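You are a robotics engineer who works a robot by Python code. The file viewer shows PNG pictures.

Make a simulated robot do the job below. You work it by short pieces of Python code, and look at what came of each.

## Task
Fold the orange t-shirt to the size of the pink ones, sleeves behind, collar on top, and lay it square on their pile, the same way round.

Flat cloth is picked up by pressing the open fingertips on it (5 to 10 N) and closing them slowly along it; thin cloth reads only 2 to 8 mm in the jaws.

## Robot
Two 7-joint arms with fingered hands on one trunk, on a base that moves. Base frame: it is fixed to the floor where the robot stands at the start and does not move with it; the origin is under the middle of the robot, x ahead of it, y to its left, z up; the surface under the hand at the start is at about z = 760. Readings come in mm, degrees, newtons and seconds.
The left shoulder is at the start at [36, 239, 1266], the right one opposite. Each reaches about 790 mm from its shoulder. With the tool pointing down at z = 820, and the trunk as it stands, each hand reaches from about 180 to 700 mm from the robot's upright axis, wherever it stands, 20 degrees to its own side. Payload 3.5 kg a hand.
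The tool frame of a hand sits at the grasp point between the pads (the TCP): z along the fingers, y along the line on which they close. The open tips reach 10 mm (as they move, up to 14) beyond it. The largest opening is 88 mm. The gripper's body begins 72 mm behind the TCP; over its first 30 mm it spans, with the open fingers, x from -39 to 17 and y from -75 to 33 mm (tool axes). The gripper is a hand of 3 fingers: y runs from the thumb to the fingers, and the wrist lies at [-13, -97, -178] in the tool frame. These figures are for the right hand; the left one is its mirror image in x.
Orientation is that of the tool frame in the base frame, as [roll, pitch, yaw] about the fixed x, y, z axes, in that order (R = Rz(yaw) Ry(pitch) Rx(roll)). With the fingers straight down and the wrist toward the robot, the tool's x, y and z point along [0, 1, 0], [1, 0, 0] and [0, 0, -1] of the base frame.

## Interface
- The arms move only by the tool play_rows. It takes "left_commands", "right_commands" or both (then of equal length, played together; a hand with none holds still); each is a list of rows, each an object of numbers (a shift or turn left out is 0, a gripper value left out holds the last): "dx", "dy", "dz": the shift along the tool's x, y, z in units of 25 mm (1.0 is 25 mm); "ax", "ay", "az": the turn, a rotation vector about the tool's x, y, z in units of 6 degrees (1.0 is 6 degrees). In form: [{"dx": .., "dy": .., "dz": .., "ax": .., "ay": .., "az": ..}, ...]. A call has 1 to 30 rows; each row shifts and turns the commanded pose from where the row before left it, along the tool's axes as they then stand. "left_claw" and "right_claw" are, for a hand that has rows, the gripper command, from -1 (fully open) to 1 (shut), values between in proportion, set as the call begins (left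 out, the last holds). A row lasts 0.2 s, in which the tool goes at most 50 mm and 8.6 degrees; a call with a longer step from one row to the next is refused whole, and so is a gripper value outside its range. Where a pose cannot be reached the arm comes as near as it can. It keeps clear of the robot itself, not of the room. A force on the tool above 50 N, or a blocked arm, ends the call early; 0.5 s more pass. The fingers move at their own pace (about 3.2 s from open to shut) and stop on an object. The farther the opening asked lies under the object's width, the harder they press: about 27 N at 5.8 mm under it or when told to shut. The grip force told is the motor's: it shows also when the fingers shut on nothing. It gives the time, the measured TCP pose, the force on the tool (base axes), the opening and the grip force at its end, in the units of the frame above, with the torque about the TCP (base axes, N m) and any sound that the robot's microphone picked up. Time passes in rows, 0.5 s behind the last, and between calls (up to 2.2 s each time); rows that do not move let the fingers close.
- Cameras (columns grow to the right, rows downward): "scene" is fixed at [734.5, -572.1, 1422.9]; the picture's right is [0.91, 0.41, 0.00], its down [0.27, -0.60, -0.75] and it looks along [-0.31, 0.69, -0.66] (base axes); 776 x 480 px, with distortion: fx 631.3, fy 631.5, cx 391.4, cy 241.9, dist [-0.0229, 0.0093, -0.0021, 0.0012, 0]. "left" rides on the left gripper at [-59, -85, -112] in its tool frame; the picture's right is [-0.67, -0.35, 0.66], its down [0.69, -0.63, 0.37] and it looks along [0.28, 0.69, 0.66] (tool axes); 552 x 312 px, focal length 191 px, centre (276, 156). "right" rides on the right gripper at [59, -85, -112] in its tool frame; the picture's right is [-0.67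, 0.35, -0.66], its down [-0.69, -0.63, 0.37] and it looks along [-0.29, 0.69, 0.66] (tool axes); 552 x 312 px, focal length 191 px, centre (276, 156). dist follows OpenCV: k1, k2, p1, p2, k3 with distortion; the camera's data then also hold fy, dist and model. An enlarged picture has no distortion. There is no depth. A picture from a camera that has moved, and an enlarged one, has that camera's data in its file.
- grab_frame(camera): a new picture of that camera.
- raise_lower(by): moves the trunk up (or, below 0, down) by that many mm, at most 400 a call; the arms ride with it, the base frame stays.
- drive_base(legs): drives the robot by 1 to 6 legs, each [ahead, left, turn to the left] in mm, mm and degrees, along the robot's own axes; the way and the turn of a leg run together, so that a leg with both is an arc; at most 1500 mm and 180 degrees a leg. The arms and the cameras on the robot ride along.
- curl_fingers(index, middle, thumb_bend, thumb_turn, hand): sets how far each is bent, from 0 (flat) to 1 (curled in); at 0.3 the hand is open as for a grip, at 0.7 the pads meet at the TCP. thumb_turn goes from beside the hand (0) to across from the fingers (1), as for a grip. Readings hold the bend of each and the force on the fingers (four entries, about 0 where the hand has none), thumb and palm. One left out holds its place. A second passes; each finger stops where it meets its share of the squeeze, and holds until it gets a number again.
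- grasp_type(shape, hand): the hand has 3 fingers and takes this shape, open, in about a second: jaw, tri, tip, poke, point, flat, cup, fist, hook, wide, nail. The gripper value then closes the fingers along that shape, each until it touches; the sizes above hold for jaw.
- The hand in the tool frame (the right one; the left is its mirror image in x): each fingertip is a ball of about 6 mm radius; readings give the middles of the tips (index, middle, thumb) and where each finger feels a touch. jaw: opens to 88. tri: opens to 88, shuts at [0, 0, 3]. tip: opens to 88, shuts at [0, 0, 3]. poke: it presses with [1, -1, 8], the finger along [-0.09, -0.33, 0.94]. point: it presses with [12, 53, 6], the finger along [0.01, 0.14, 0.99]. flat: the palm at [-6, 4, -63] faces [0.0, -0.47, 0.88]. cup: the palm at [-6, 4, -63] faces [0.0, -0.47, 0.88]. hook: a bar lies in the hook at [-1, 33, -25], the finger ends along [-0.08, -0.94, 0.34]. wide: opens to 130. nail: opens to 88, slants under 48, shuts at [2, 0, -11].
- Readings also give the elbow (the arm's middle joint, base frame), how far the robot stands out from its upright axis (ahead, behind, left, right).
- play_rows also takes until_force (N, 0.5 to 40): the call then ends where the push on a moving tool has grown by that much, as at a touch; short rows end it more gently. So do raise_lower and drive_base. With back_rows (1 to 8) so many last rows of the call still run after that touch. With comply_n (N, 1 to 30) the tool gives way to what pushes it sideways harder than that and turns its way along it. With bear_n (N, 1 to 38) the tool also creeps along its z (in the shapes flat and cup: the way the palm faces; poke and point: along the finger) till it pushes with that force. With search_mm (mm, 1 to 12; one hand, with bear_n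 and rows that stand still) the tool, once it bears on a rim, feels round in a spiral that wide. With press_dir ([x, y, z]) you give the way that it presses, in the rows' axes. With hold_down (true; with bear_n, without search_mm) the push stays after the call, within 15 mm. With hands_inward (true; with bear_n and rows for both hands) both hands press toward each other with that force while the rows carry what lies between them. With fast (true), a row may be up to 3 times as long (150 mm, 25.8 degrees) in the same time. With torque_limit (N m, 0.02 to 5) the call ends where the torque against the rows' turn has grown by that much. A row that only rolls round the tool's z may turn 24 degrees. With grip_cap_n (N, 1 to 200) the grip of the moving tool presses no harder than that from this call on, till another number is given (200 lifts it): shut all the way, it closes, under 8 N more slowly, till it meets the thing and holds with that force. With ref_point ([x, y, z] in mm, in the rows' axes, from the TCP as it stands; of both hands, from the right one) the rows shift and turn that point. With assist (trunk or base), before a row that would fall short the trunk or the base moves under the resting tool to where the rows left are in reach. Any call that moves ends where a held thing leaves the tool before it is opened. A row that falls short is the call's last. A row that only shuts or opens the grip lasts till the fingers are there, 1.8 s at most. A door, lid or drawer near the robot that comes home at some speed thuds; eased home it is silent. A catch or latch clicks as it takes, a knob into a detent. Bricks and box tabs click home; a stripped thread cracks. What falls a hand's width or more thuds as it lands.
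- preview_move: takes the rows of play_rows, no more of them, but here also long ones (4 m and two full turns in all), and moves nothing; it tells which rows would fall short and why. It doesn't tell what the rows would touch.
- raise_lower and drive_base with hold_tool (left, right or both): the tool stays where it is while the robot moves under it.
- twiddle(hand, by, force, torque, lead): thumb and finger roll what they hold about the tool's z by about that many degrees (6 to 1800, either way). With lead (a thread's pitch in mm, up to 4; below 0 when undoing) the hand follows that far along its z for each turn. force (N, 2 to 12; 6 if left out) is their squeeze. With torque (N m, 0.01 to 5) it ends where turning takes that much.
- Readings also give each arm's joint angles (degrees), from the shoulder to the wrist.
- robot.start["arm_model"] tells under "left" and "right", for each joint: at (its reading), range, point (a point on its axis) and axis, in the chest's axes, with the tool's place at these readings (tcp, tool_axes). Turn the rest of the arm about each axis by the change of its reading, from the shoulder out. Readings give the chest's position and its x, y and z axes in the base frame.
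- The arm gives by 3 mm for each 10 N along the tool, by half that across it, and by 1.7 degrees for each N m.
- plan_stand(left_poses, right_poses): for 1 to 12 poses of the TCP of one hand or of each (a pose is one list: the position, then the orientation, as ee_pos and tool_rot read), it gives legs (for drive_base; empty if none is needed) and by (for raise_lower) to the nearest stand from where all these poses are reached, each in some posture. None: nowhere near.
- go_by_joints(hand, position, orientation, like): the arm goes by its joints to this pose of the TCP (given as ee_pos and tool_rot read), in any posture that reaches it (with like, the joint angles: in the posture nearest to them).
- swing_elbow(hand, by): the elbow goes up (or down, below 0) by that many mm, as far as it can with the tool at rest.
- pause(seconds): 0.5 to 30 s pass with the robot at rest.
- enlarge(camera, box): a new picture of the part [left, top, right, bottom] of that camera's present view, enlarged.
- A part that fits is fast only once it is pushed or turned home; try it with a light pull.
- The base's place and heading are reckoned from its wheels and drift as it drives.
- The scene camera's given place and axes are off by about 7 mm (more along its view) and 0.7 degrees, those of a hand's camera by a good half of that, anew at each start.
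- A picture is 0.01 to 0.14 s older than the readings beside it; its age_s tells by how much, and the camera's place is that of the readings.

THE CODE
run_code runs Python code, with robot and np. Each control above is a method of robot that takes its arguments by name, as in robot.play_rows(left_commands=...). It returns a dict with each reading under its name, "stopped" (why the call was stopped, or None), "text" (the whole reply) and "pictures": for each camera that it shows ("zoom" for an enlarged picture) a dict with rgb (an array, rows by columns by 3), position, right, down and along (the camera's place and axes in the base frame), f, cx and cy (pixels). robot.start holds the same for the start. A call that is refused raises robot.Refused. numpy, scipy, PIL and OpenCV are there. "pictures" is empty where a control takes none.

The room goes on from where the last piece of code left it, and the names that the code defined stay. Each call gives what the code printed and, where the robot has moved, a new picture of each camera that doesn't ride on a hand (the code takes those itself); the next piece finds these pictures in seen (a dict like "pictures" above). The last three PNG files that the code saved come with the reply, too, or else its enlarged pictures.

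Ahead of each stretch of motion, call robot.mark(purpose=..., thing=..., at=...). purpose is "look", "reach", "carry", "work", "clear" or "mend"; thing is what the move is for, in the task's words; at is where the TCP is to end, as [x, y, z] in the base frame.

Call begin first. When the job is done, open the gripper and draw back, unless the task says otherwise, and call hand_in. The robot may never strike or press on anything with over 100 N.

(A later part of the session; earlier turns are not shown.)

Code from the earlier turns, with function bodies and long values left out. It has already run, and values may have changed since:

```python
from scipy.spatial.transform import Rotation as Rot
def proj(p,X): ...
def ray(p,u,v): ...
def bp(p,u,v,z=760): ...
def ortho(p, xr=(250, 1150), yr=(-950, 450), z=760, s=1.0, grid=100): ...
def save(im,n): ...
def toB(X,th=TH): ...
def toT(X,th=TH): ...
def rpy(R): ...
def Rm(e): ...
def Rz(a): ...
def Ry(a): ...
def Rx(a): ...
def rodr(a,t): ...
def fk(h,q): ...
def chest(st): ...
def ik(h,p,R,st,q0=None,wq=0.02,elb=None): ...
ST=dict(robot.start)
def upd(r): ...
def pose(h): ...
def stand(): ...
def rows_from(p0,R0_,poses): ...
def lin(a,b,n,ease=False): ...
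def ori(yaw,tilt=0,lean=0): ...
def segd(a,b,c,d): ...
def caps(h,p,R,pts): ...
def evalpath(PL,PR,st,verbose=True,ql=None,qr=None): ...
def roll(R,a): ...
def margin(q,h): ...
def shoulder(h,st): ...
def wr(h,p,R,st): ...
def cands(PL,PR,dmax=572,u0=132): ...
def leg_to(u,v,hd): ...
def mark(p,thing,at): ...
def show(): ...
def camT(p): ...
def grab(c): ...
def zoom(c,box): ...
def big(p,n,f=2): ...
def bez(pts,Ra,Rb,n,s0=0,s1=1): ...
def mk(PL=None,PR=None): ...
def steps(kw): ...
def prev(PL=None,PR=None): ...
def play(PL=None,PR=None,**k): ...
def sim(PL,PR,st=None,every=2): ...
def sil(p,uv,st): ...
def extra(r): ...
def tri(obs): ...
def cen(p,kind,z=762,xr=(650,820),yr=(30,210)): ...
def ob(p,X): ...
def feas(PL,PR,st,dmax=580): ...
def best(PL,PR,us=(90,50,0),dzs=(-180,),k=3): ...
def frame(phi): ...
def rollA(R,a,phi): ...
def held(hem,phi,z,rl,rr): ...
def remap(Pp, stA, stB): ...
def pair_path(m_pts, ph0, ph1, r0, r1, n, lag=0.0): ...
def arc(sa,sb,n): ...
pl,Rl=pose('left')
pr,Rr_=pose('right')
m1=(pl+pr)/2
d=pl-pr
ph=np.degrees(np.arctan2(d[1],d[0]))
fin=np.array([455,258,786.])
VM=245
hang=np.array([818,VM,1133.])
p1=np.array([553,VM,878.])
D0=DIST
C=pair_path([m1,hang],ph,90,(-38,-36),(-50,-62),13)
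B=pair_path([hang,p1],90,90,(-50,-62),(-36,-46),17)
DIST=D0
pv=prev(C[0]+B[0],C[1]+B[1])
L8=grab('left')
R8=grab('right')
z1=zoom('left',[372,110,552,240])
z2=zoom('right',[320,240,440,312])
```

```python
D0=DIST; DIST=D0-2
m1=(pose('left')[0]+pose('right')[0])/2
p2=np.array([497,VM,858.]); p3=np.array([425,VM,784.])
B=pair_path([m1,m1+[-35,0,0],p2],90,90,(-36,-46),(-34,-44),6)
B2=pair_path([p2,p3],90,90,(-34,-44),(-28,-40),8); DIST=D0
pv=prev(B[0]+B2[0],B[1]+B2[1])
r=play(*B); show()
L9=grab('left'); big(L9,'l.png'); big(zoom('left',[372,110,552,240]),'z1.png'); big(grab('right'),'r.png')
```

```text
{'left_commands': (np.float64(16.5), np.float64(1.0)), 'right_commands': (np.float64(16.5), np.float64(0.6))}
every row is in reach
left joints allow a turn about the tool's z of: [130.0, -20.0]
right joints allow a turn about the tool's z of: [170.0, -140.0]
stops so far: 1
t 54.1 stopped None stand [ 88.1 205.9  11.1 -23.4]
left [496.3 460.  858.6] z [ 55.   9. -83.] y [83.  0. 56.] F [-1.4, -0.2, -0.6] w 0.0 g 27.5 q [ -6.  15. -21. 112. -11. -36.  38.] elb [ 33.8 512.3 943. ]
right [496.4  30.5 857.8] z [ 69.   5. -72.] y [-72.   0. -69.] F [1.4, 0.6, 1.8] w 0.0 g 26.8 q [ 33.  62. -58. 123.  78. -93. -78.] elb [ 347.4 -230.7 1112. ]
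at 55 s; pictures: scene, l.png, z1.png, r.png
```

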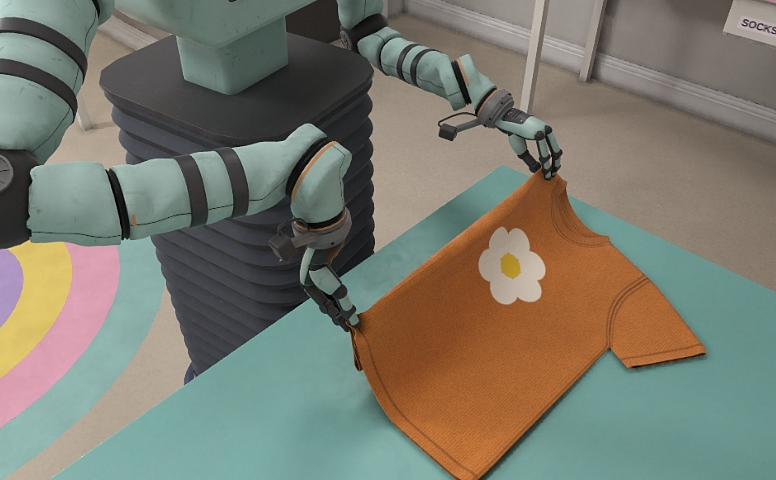

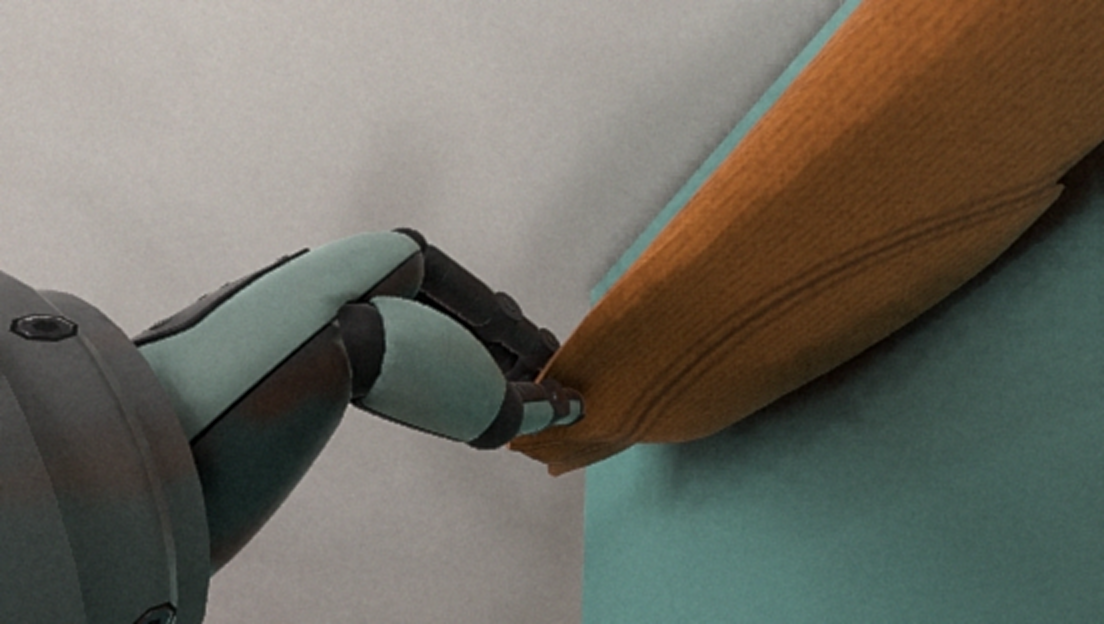

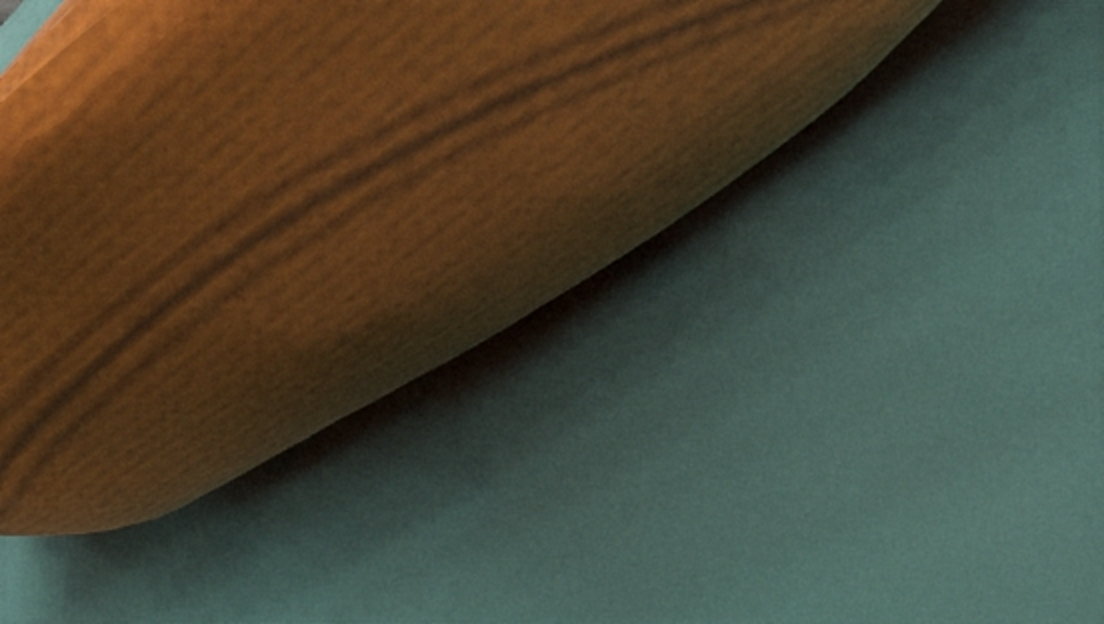

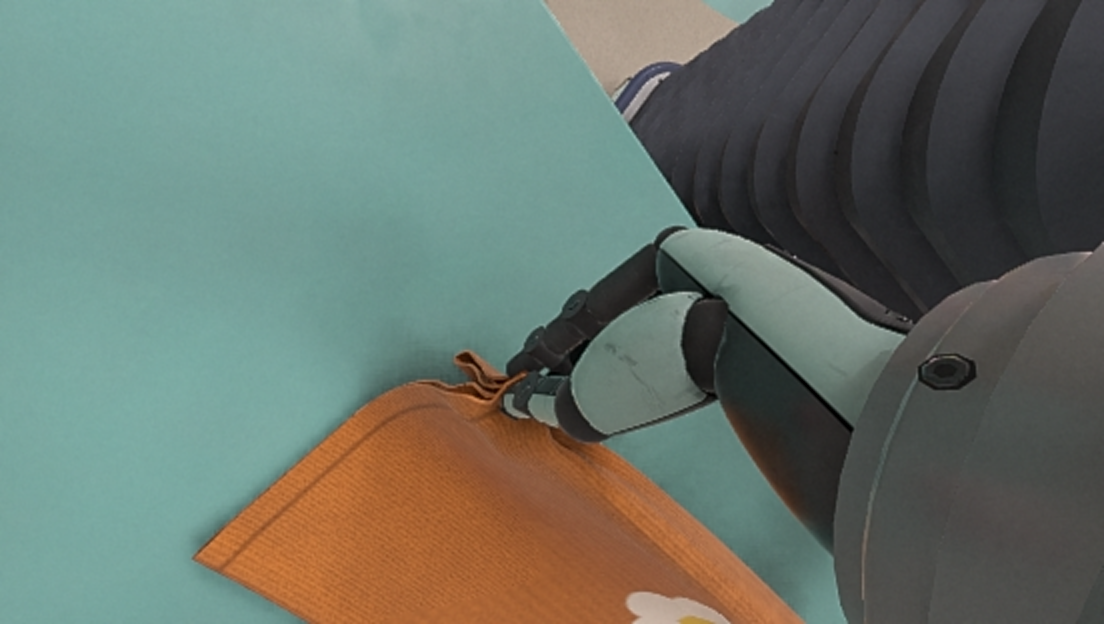

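```python
D0=DIST; DIST=D0-1
m1=(pose('left')[0]+pose('right')[0])/2
B=pair_path([m1,np.array([482,VM,815.]),np.array([462,VM,800.]),np.array([425,VM,784.])],90,90,(-34,-44),(-32,-42),10); DIST=D0
pv=prev(*B)
if 'every row' in pv['text']:
    r=play(*B); show()
L10=grab('left'); R10=grab('right'); big(L10,'l.png'); big(R10,'r.png'); save(zoom('scene',[270,290,470,440])['rgb'],'z1.png')
```

```text
{'left_commands': (np.float64(12.5), np.float64(0.3)), 'right_commands': (np.float64(12.5), np.float64(0.5))}
every row is in reach
left joints allow a turn about the tool's z of: [140.0, -20.0]
right joints allow a turn about the tool's z of: [200.0, -130.0]
stops so far: 1
t 57.1 stopped None stand [ 88.1 205.9  11.1 -23.7]
left [424.9 460.5 783.8] z [ 53.   9. -84.] y [85. -1. 53.] F [-1.6, -0.9, -0.8] w 0.0 g 27.4 q [-19.  12. -19. 106. -24. -18.  35.] elb [-31.5 480.8 952. ]
right [425.1  29.2 784.3] z [ 67.   4. -74.] y [-74.   0. -67.] F [1.7, -1.7, 0.9] w 0.0 g 27.1 q [ 22.  57. -63. 122.  62. -89. -75.] elb [ 305.6 -229.5 1066. ]
at 58 s; pictures: scene, l.png, r.png, z1.png
```

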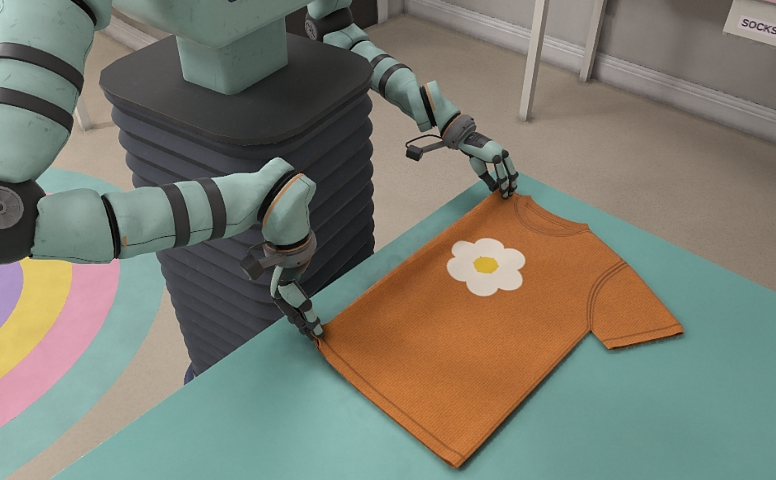

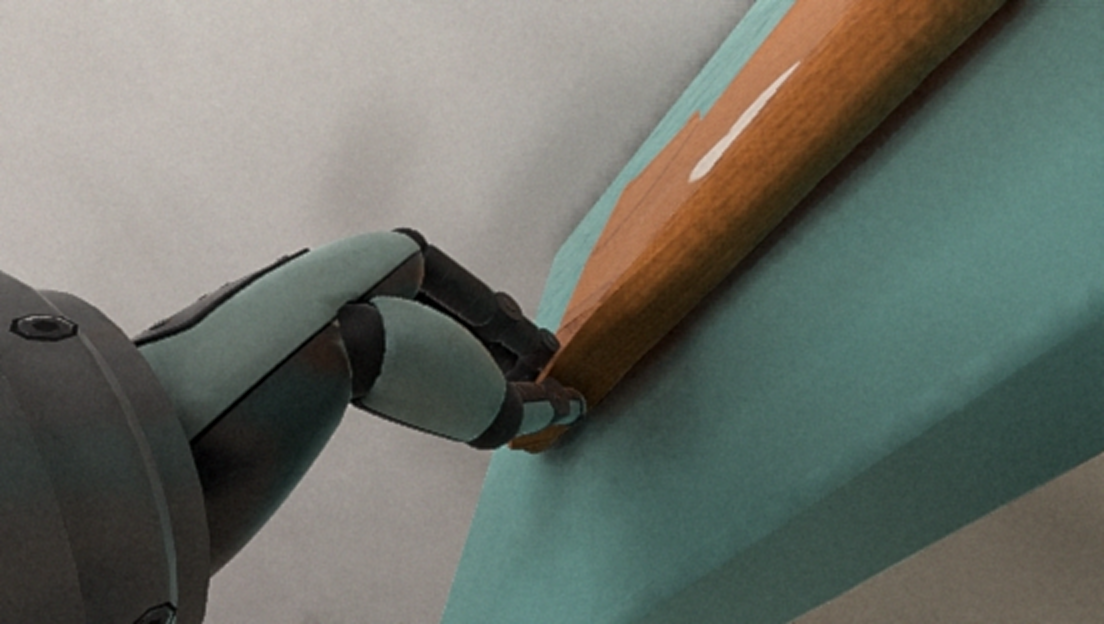

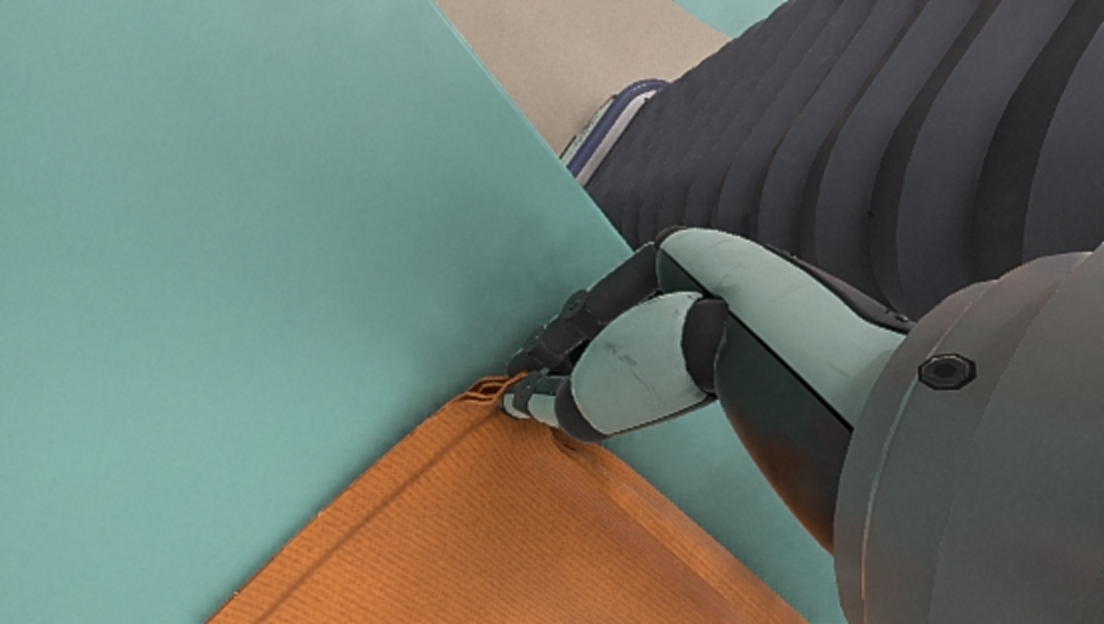

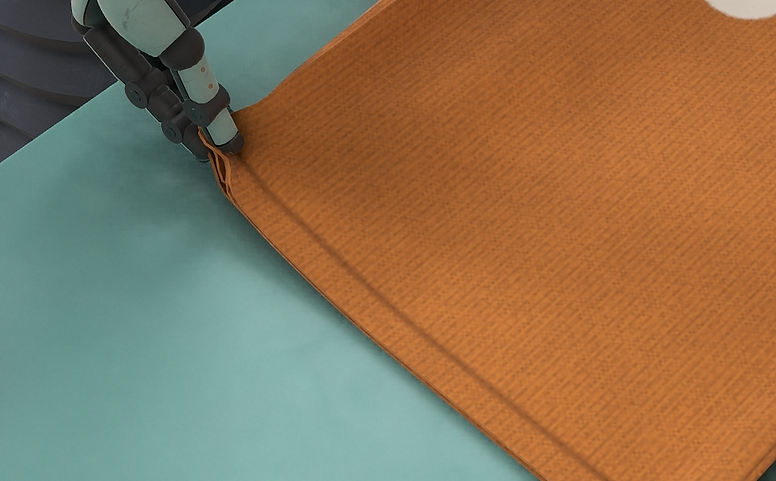

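```python
cur=stand(); pl,Rl=pose('left'); pr,Rr_=pose('right')
def P2(u,z,tilt,vL=461,vR=29): return (np.array([u,vL,z]),ori(0,tilt,0)),(np.array([u,vR,z]),ori(0,tilt,0))
upL=(pl+[-10,0,60],Rl); upR=(pr+[-10,0,60],Rr_)
midR=(np.array([530,29,870.]),ori(90,-15))
for st2 in [cur,(cur[0],cur[1],cur[2],-100),(50,240,0,-100),(30,240,0,-120),(60,240,0,cur[3]),(30,240,0,-160)]:
  for tl in (0,-15):
    K=[P2(605,840,0),P2(605,772,0),P2(520,880,tl/2),P2(425,938,tl),P2(520,870,-20),P2(590,785,-28)]
    PL=[upL,(np.array([530,461,870.]),ori(0,10))]+remap([k[0] for k in K],st2,cur); PR=[upR,midR]+remap([k[1] for k in K],st2,cur)
    r=robot.preview_move(**mk(PL,PR)); print(np.round(st2),tl,' | '.join(l[:110] for l in r['text'].split('\n') if 'fingertips' not in l))
```

```text
[ 88. 206.  11. -24.] 0 right hand would fall short: row 6 (row 6: joint 4 at its end (1 is at the shoulder); short by 28.0 mm and 0.0
[ 88. 206.  11. -24.] -15 every row is in reach
[  88.  206.   11. -100.] 0 right hand would fall short: row 6, 7 (row 6: joint 4 at its end (1 is at the shoulder); short by 68.0 mm and 
[  88.  206.   11. -100.] -15 right hand would fall short: row 6 (row 6: joint 4 at its end (1 is at the shoulder); short by 34.0 mm and 2.0
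[  50  240    0 -100] 0 every row is in reach
[  50  240    0 -100] -15 every row is in reach
[  30  240    0 -120] 0 every row is in reach
[  30  240    0 -120] -15 every row is in reach
[ 60. 240.   0. -24.] 0 every row is in reach
[ 60. 240.   0. -24.] -15 every row is in reach
[  30  240    0 -160] 0 every row is in reach
[  30  240    0 -160] -15 every row is in reach
at 59 s; pictures: scene
```

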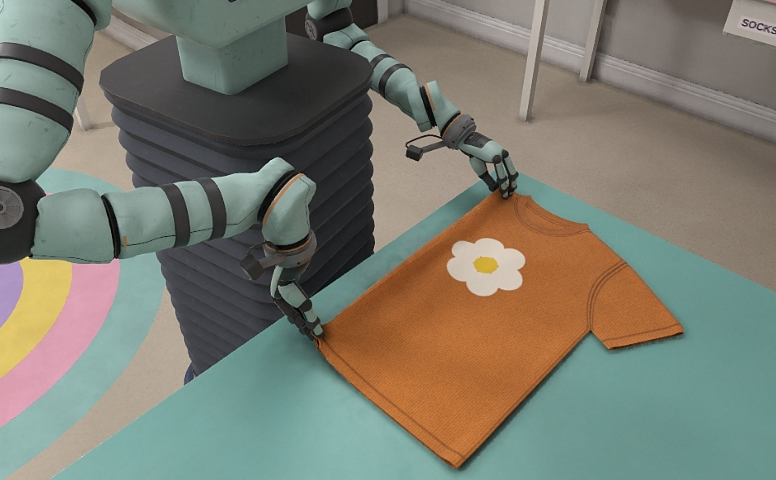

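```python
mark('clear','orange t-shirt',pl+[-22,0,62])
PL=[(pl,Rl)]*4+bez([pl,pl-Rl[:,2]*28,pl+[-20,0,62]],Rl,Rl,6); PR=[(pr,Rr_)]*4+bez([pr,pr-Rr_[:,2]*28,pr+[-22,0,62]],Rr_,Rr_,6)
pv=prev(PL,PR)
if 'every row' in pv['text']:
    r=play(PL,PR,left_claw=0.35,right_claw=0.35); show()
S11=grab('scene'); L11=grab('left'); R11=grab('right'); big(L11,'l.png')
save(ortho(S11,xr=(330,850),yr=(-60,600),z=770,s=1.5,grid=50),'z1.png'); save(zoom('scene',[270,290,470,440])['rgb'],'z2.png')
```

```text
{'left_commands': (np.float64(14.3), np.float64(0.0)), 'right_commands': (np.float64(14.6), np.float64(0.0))}
every row is in reach
left joints allow a turn about the tool's z of: [140.0, -20.0]
right joints allow a turn about the tool's z of: [180.0, -120.0]
stops so far: 1
t 62.2 stopped None stand [ 88.1 205.9  11.1 -24.1]
left [405.3 460.8 845.4] z [ 53.   9. -84.] y [85. -1. 53.] F [-0.7, 1.2, -0.5] w 28.5 g 0.2 q [-22.  18. -21. 122. -15. -30.  36.] elb [-55.6 504.2 965. ]
right [403.8  29.9 846.1] z [ 67.   4. -74.] y [-74.   0. -67.] F [-0.1, -0.7, -0.7] w 29.6 g 0.0 q [  24.   62.  -61.  136.   70. -100.  -65.] elb [ 311.8 -244.3 1091. ]
at 62 s; pictures: scene, l.png, z1.png, z2.png
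```

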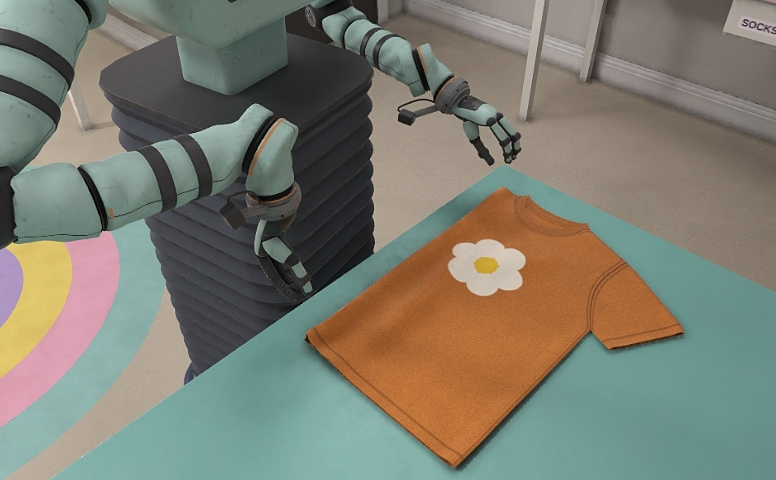

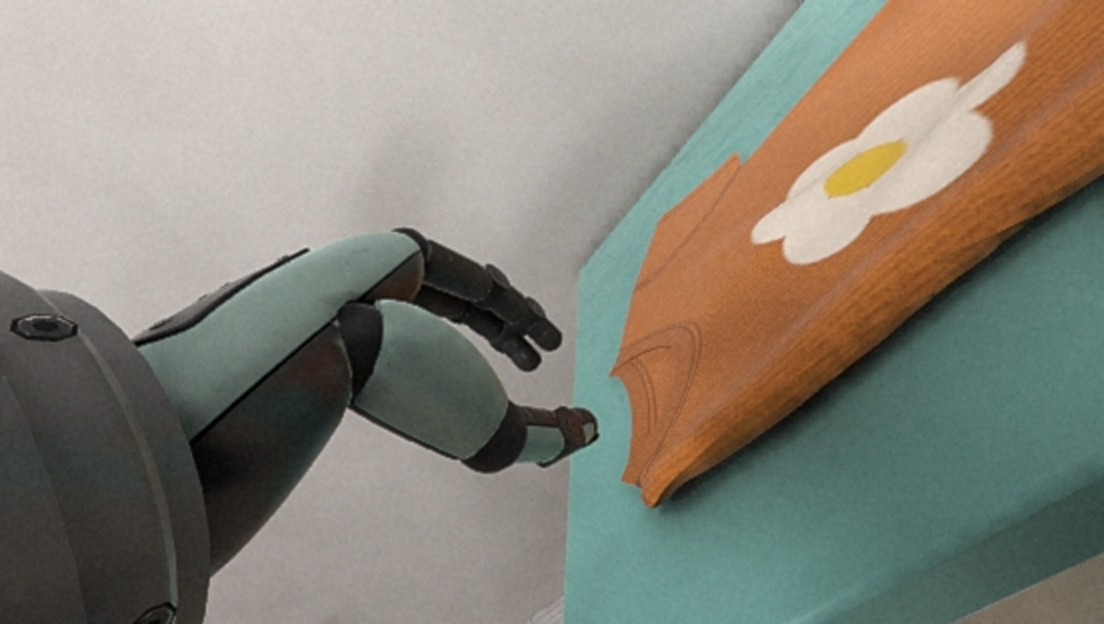

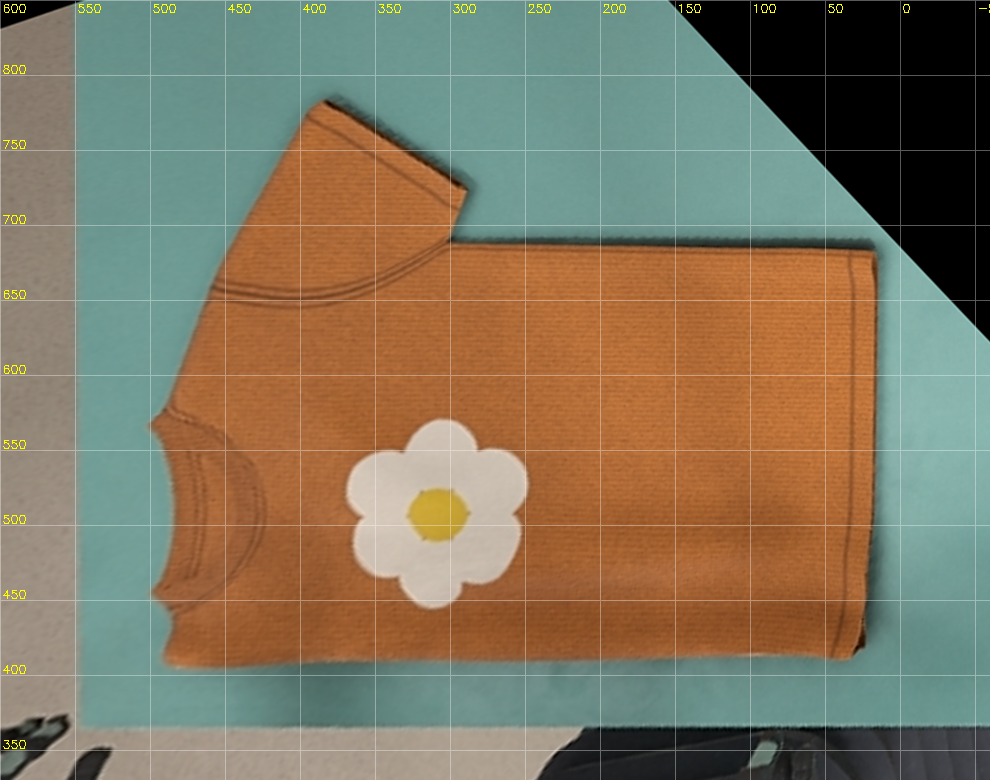

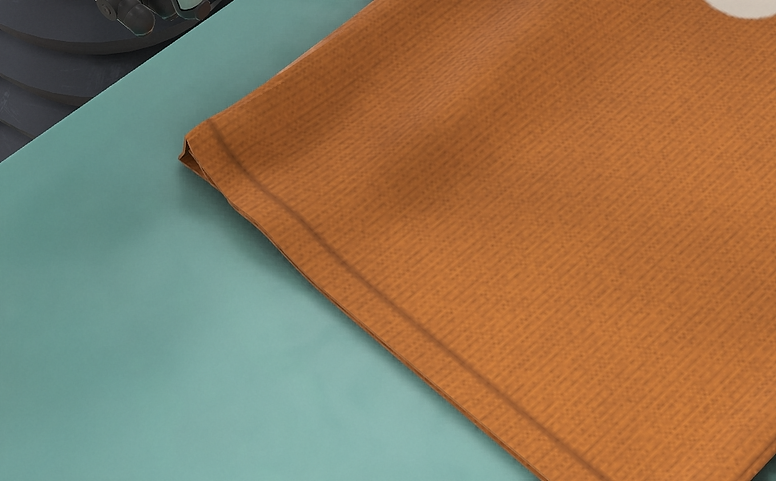

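```python
pl,Rl=pose('left'); pr,Rr_=pose('right')
n=25
def eased(n,k=0.25): 
    s=np.arange(1,n+1)/n; return (1-k)*s+k*(3*s*s-2*s**3)
pos=bez([pr,(520,20,880),(609,31,835)],np.eye(3),np.eye(3),n)
PR=[]
Rend=ori(0,0,0)
for (p,_),t in zip(pos,eased(n,0.2)):
    base=rollA(ori(180*(1-t),0,-2*(1-t)),-42*(1-t),90); PR.append((p,base))
print(np.degrees(Rot.from_matrix(Rr_.T@rollA(ori(180,0,-2),-42,90)).magnitude()))
PL=bez([pl,(500,455,870),(609,450,835)],Rl,ori(0,0,2),n,0.1,0.9)
pv=prev(PL,PR); print(sim(PL,PR,every=4))
```

```text
0.22245871433869616
{'left_commands': (np.float64(13.3), np.float64(2.1)), 'right_commands': (np.float64(10.8), np.float64(8.2))}
every row is in reach
L [-19  19 -22 120 -11 -34  36] 0.0 elb [-45 510 960] | R [ 18  66 -49 129  77 -78 -68] 0.0 elb [ 287 -266 1107] gap 325
L [-10  19 -22 119   2 -49  36] 0.0 elb [  5 522 949] | R [ 12  66 -38 122  85 -61 -64] 0.0 elb [ 268 -275 1107] gap 322
L [  3  16 -20 112  15 -64  35] 0.0 elb [ 77 523 945] | R [  8  62 -30 114  84 -50 -47] 0.0 elb [ 256 -269 1086] gap 318
L [ 16  13 -18  99  24 -74  35] 0.0 elb [150 516 955] | R [  6  51 -21 110  68 -52 -15] 0.0 elb [ 242 -238 1039] gap 315
L [ 27  11 -16  84  29 -76  34] 0.0 elb [208 508 977] | R [  7  35 -14 106  48 -66  19] 0.0 elb [ 238 -178  988] gap 308
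L [ 31  10 -16  77  30 -76  33] 0.0 elb [230 505 988] | R [ 11  21  -8 101  32 -83  45] 0.0 elb [ 249 -108  961] gap 258
[  0.  257.7  76.8]
at 62 s; pictures: scene
```

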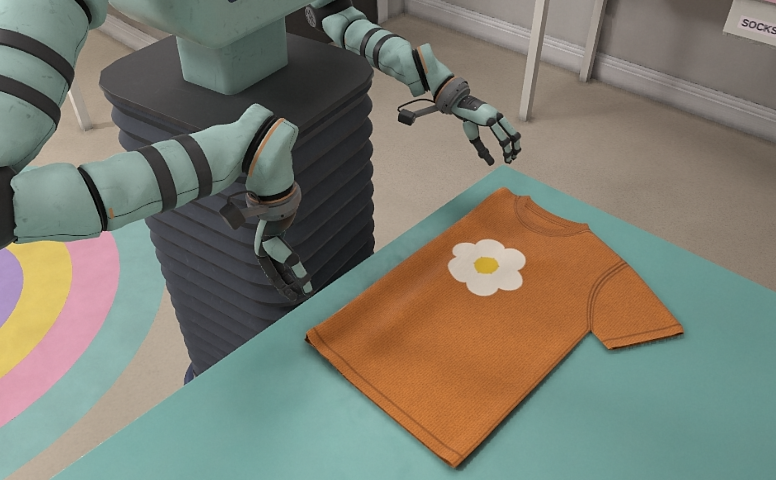

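```python
mark('reach','orange t-shirt',(609,450,772))
r=play(PL,PR,left_claw=-0.2,right_claw=-0.2); show()
S12=grab('scene'); L12=grab('left'); R12=grab('right')
save(np.hstack([ortho(L12,xr=(380,800),yr=(230,560),z=770,s=2,grid=50),ortho(R12,xr=(380,800),yr=(-50,280),z=770,s=2,grid=50)]),'z1.png')
for h in('left','right'):
    p,R=pose(h); print(h,[np.round(proj(S12,p+R@np.array(t)),1) for t in ST[h+'_fingertips']])
```

```text
left joints allow a turn about the tool's z of: [90.0, -100.0]
right joints allow a turn about the tool's z of: [80.0, -280.0]
stops so far: 1
t 68.2 stopped None stand [ 88.1 205.9  11.1 -24. ]
left [609.4 450.9 834.7] z [  -0.    3. -100.] y [100.   1.  -0.] F [-1.2, 0.5, -0.9] w 52.3 g 0.2 q [ 31.  14. -21.  80.  33. -78.  39.] elb [233.1 524.2 989. ]
right [609.7  31.1 835.1] z [   0.    0. -100.] y [100.  -0.   0.] F [0.1, -1.0, -1.5] w 50.3 g 0.0 q [ 12.  24. -12. 102.  32. -87.  56.] elb [ 261.6 -116.7  966. ]
left [array([621., 230.]), array([625.4, 225.7]), array([583.3, 209.6])]
right [array([439.6, 403. ]), array([431.3, 411.6]), array([393.5, 372.3])]
at 68 s; pictures: scene, z1.png
```

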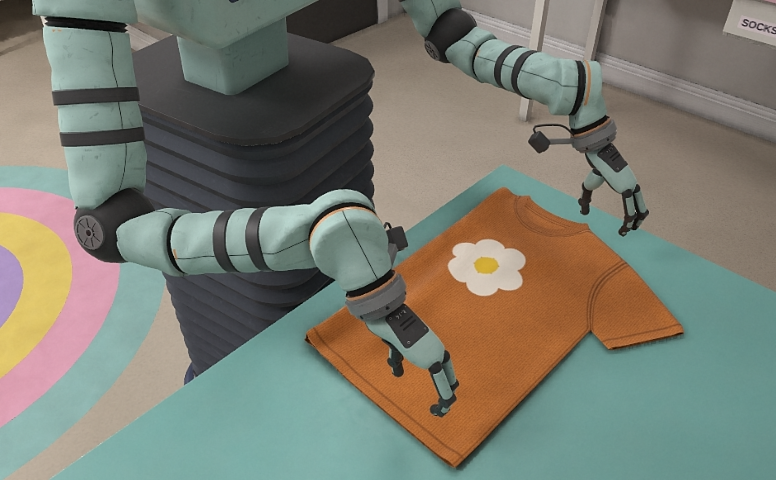

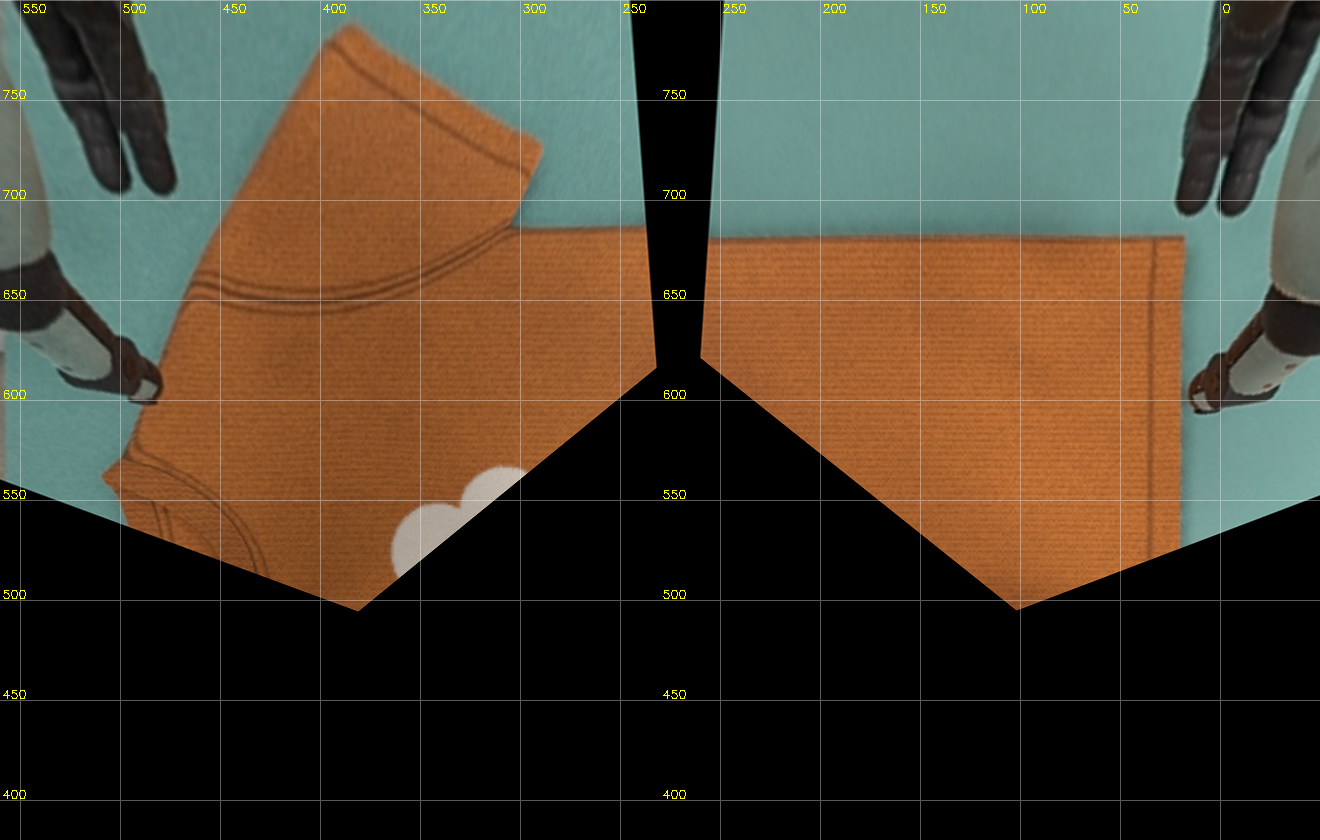

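```python
tL=((607,455,778),ori(0,0,3)); tR=((605,38,778),ori(0,0,0))
PL=lin(pose('left'),tL,5,True); PR=lin(pose('right'),tR,5,True)
pv=prev(PL,PR)
def still(n,**k): return extra(upd(robot.play_rows(left_commands=[{}]*n,right_commands=[{}]*n,**k)))
if 'every row' in pv['text']:
    r=play(PL,PR); show()
    if not r['stopped']:
        mark('work','orange t-shirt',(581,455,772))
        r=still(7,bear_n=8); show()
        if min(ST['left_contact_force'][2],ST['right_contact_force'][2])<6: r=still(3,bear_n=8); show()
        rows=[{'dy':-2.6/25}]*10+[{}]*2
        r=extra(upd(robot.play_rows(left_commands=rows,right_commands=rows,bear_n=8,left_claw=1,right_claw=1))); show()
        print(ST['left_fingertips'],ST['right_fingertips'])
big(zoom('left',[170,110,382,230]),'l.png'); big(zoom('right',[170,110,382,230]),'r.png'); save(zoom('scene',[340,350,520,470])['rgb'],'z1.png')
```

```text
{'left_commands': (np.float64(14.1), np.float64(0.3)), 'right_commands': (np.float64(14.3), np.float64(0.1))}
every row is in reach
left joints allow a turn about the tool's z of: [70.0, -80.0]
right joints allow a turn about the tool's z of: [120.0, -140.0]
stops so far: 1
t 69.7 stopped None stand [ 88.1 205.9  11.1 -24. ]
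left [606.3 454.3 777.4] z [   0.    5. -100.] y [100.  -0.   0.] F [0.2, -1.1, -1.0] w 52.3 g 0.1 q [ 30.  13. -24.  71.  27. -64.  36.] elb [228.7 521.6 985. ]
right [604.4  37.5 777.6] z [   0.    0. -100.] y [100.  -0.   0.] F [-0.5, -3.7, 1.3] w 50.3 g 0.1 q [ 11.  22. -16.  94.  24. -74.  55.] elb [ 252.  -110.6  960. ]
left joints allow a turn about the tool's z of: [70.0, -80.0]
right joints allow a turn about the tool's z of: [120.0, -140.0]
stops so far: 1
t 71.6 stopped None stand [ 88.1 205.9  11.1 -23.9]
left [607.1 455.2 771.2] z [   1.    5. -100.] y [100.  -0.   1.] F [-2.1, 0.0, 8.8] w 52.3 g 0.1 q [ 31.  13. -24.  68.  26. -62.  35.] elb [230.3 520.  986. ]
right [604.1  37.7 771.6] z [  -0.   -0. -100.] y [100.  -0.  -0.] F [1.0, -2.7, 5.4] w 51.1 g 0.1 q [ 11.  22. -16.  92.  23. -73.  55.] elb [ 253.6 -109.   960. ]
left joints allow a turn about the tool's z of: [70.0, -80.0]
right joints allow a turn about the tool's z of: [120.0, -140.0]
stops so far: 1
t 72.7 stopped None stand [ 88.1 205.9  11.1 -23.9]
left [606.8 455.2 771.7] z [   0.    5. -100.] y [100.  -0.   0.] F [-0.7, -0.6, 8.7] w 55.8 g 11.4 q [ 31.  13. -24.  68.  26. -62.  35.] elb [231.3 520.4 987. ]
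right [604.5  37.6 771.9] z [  -0.   -0. -100.] y [100.  -0.  -0.] F [0.9, -1.4, 9.8] w 54.6 g 17.5 q [ 11.  22. -16.  92.  23. -73.  55.] elb [ 253.6 -109.   961. ]
left joints allow a turn about the tool's z of: [80.0, -70.0]
right joints allow a turn about the tool's z of: [60.0, -280.0]
stops so far: 1
t 75.6 stopped None stand [ 88.1 206.   11.1 -23.9]
left [581.6 454.8 771.7] z [   1.    5. -100.] y [100.  -0.   1.] F [1.3, -1.9, 8.1] w 4.7 g 26.9 q [ 26.  14. -24.  76.  26. -65.  36.] elb [204.3 524.7 974. ]
right [578.6  38.5 772.2] z [  -0.    0. -100.] y [100.  -0.  -0.] F [4.2, -0.7, 8.3] w 0.8 g 26.9 q [  7.  22. -16.  98.  22. -74.  56.] elb [ 229.6 -113.2  955. ]
[[-3.8, 9.4, 3.4], [8.9, 5.7, 2.7], [-1.7, -5.6, -1.0]] [[4.4, 9.0, 4.3], [-11.2, 3.2, 1.5], [1.7, -3.9, 0.4]]
at 76 s; pictures: scene, l.png, r.png, z1.png
```

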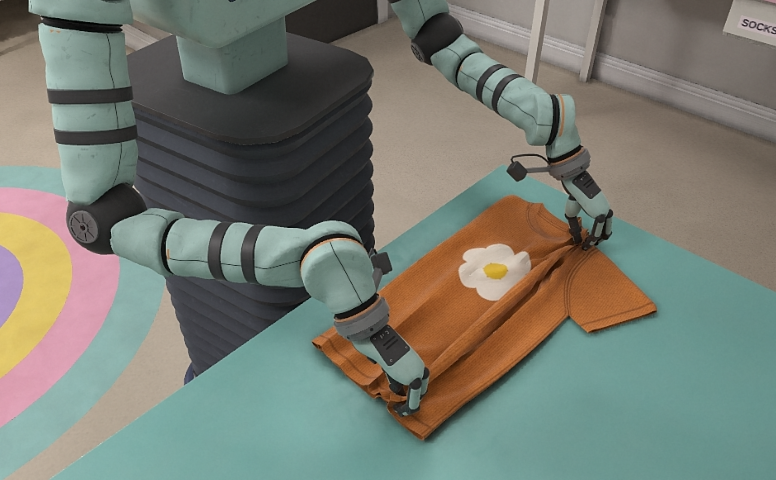

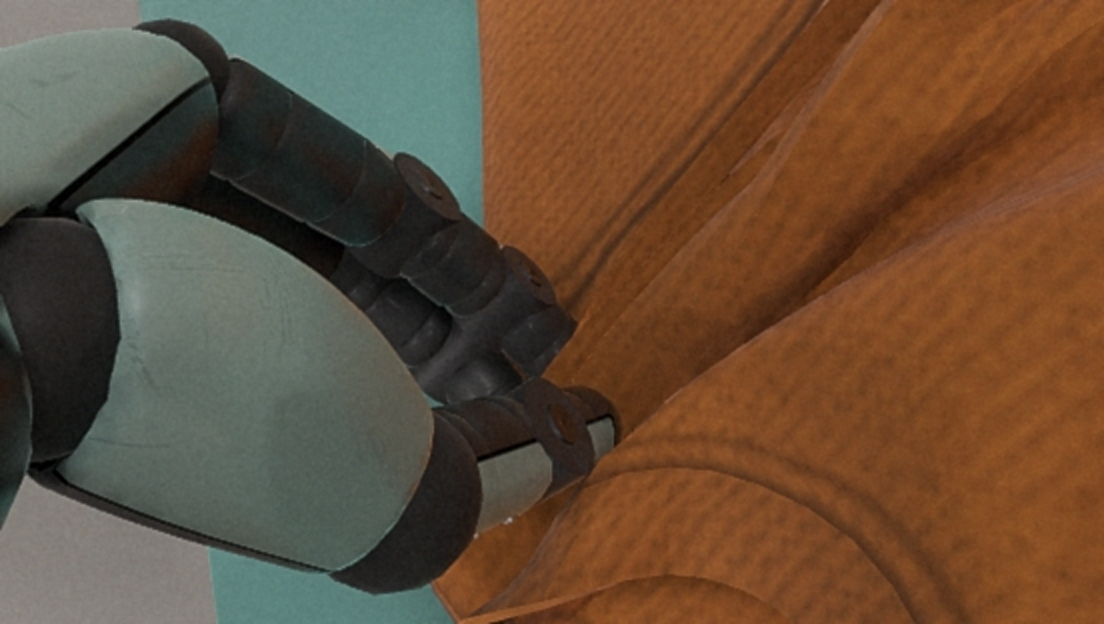

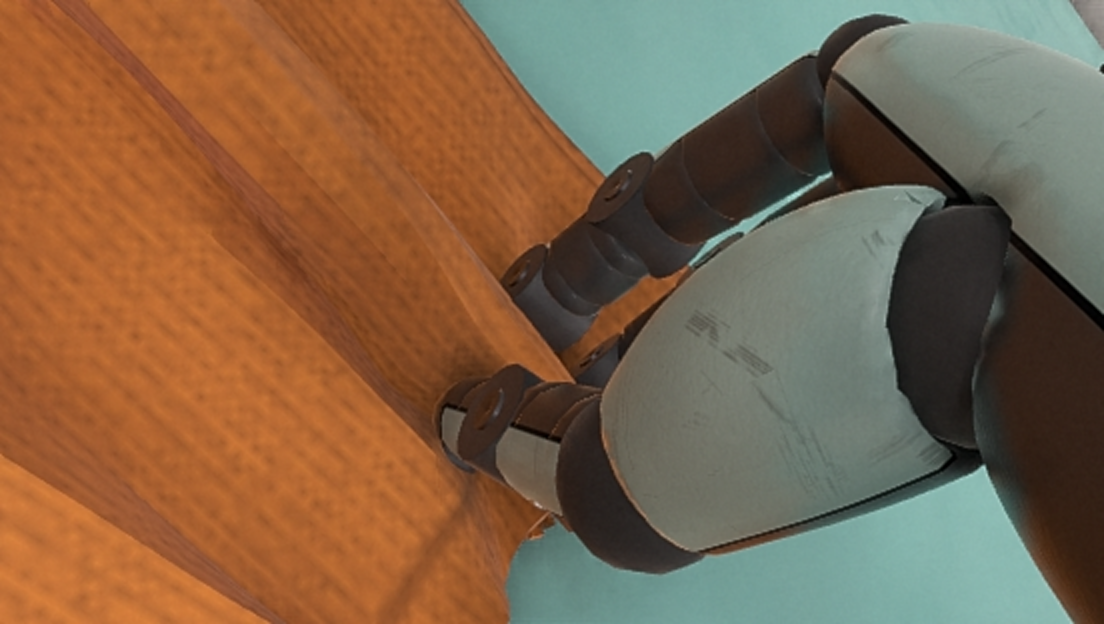

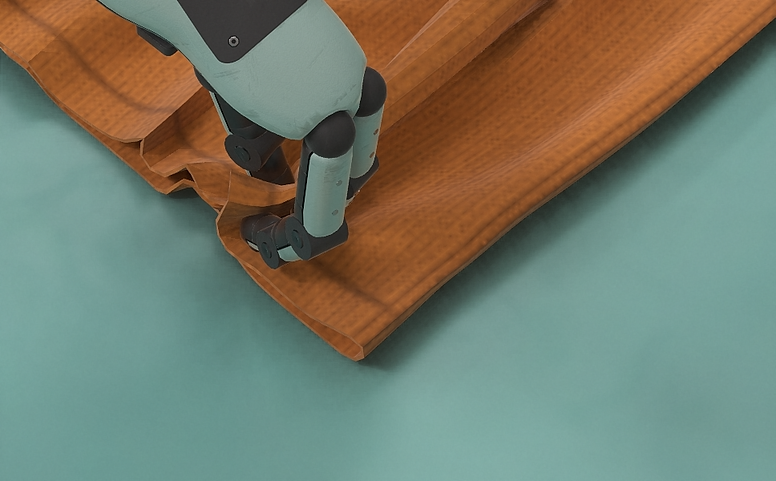

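```python
pl,Rl=pose('left'); pr,Rr_=pose('right'); print(pl-pr)
OFFL=np.array([1.5,455.,0]); OFFR=np.array([-1.5,38.,0])
def Q2(u,z,tilt): return (OFFL+[u,0,z],ori(0,tilt,0)@Rm([0,0,0])@(ori(0).T@ori(0,0,3))),(OFFR+[u,0,z],ori(0,tilt,0))
def path2(pts,t0,t1,n):
    b=bez([(u,0,z) for u,z in pts],np.eye(3),np.eye(3),n); ts=t0+(t1-t0)*eased(n,0.6)
    K=[Q2(p[0],p[2],t) for (p,_),t in zip(b,ts)]; return [k[0] for k in K],[k[1] for k in K]
A=path2([(580,772),(580,810),(553,858)],0,-5,8)
B=path2([(553,858),(515,925),(430,937)],-5,-18,10)
Cc=path2([(430,937),(510,915),(590,786)],-18,-30,12)
pv=prev(A[0]+B[0]+Cc[0],A[1]+B[1]+Cc[1])
mark('work','orange t-shirt',(430,455,937))
r=play(*A); show()
S13=grab('scene'); big(grab('left'),'l.png'); big(grab('right'),'r.png'); save(zoom('scene',[290,280,470,440])['rgb'],'z1.png')
```

```text
[  3.  416.3  -0.5]
{'left_commands': (np.float64(25.3), np.float64(1.7)), 'right_commands': (np.float64(25.3), np.float64(1.7))}
every row is in reach
left joints allow a turn about the tool's z of: [120.0, -60.0]
right joints allow a turn about the tool's z of: [60.0, -290.0]
stops so far: 1
t 78.2 stopped None stand [ 88.1 205.9  11.1 -24. ]
left [554.6 455.8 853.6] z [ -9.   5. -99.] y [100.  -0.  -9.] F [-0.3, 0.0, -1.0] w 2.0 g 27.4 q [ 25.  13. -17.  94.  39. -95.  42.] elb [202.4 524.  972. ]
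right [550.8  37.2 854. ] z [  -9.   -1. -100.] y [100.  -0.  -9.] F [0.3, -3.3, 0.3] w 0.0 g 27.0 q [   7.   18.   -9.  115.   37. -103.   59.] elb [ 226.9 -102.4  951. ]
at 79 s; pictures: scene, l.png, r.png, z1.png
```

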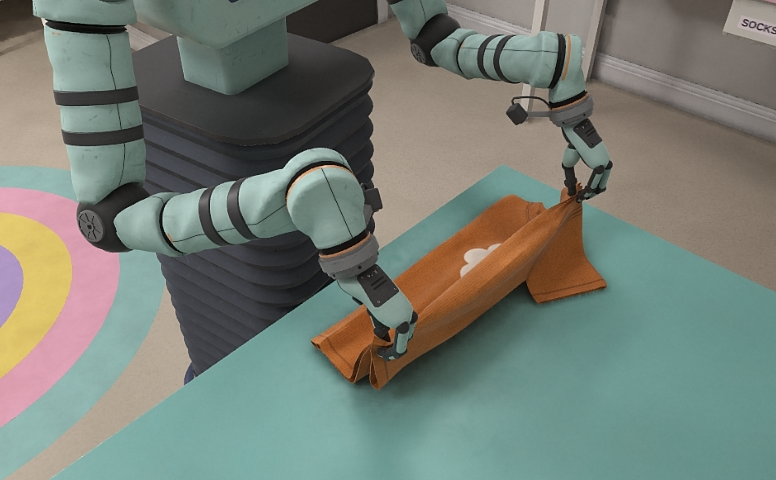

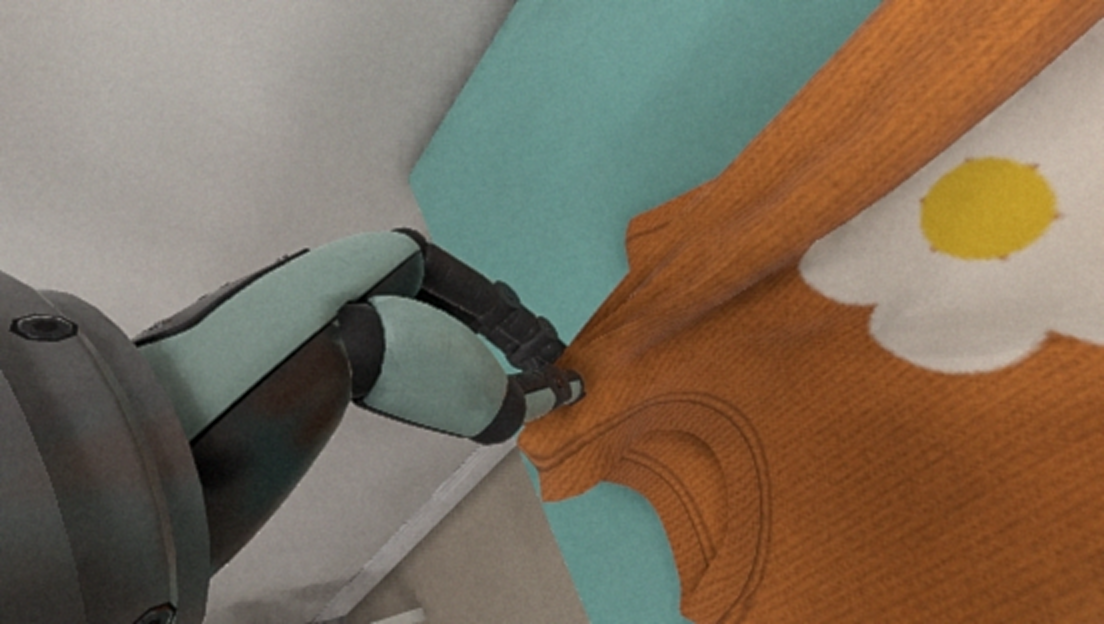

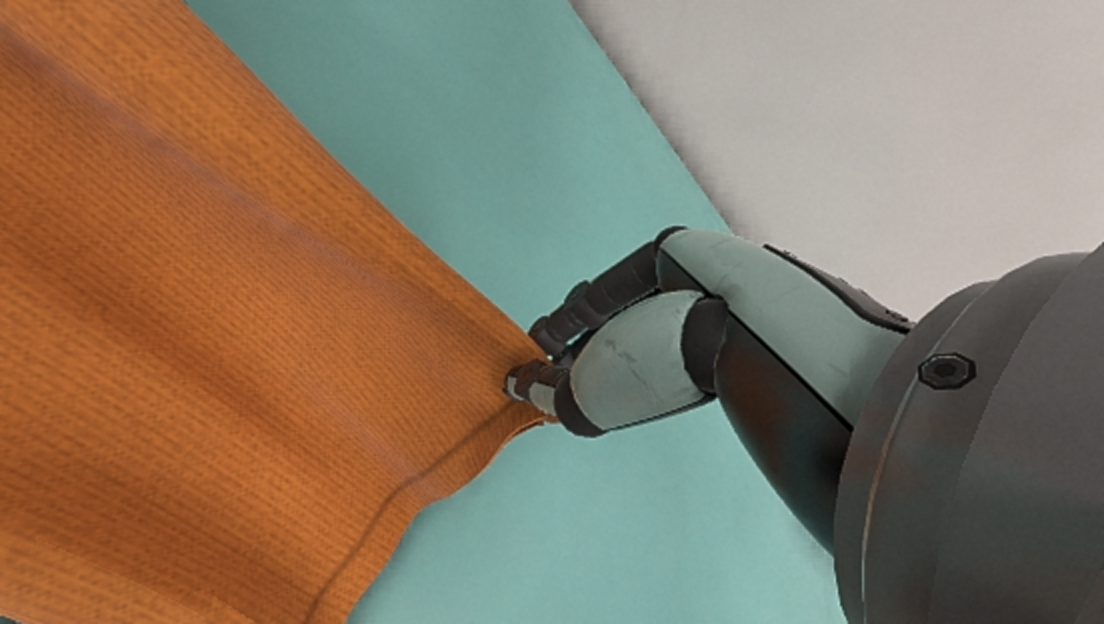

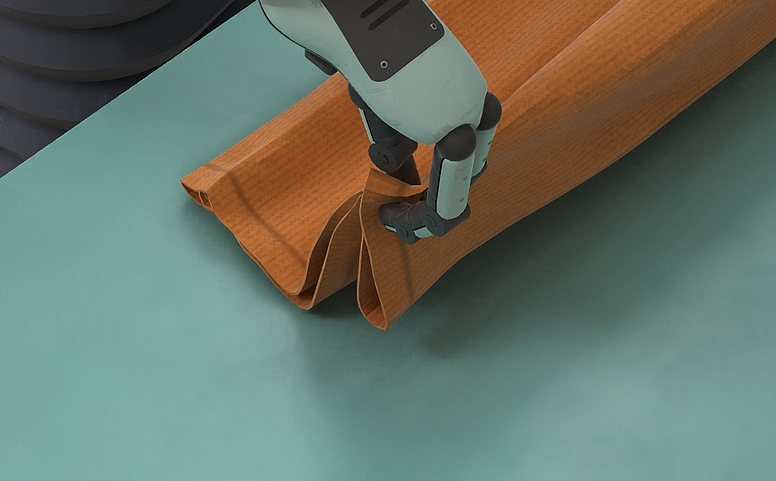

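```python
OFFL=np.array([1.5,457.,0]); OFFR=np.array([-1.5,35.5,0])
B=path2([(553,856),(515,925),(437,936)],-5,-18,11)
pv=prev(*B)
if 'every row' in pv['text']:
    r=play(*B); show()
S14=grab('scene'); big(grab('left'),'l.png'); save(zoom('scene',[270,110,590,400])['rgb'],'z1.png'); save(zoom('scene',[440,150,600,290])['rgb'],'z2.png')
```

```text
{'left_commands': (np.float64(16.6), np.float64(1.5)), 'right_commands': (np.float64(16.6), np.float64(1.5))}
every row is in reach
left joints allow a turn about the tool's z of: [130.0, -10.0]
right joints allow a turn about the tool's z of: [0.0, -150.0]
stops so far: 1
t 81.4 stopped None stand [ 88.1 205.9  11.1 -23.8]
left [439. 456. 936.] z [-31.   6. -95.] y [ 95.   0. -31.] F [-0.1, -0.5, -1.8] w 2.0 g 27.2 q [  22.   17.  -15.  121.   79. -151.   79.] elb [181.6 541.  969. ]
right [436.1  35.3 935.7] z [-30.  -0. -95.] y [ 95.   0. -30.] F [2.2, -1.5, -0.4] w 0.0 g 27.1 q [   6.   24.  -10.  139.   91. -163.  110.] elb [ 227.7 -131.8  962. ]
at 82 s; pictures: scene, l.png, z1.png, z2.png
```

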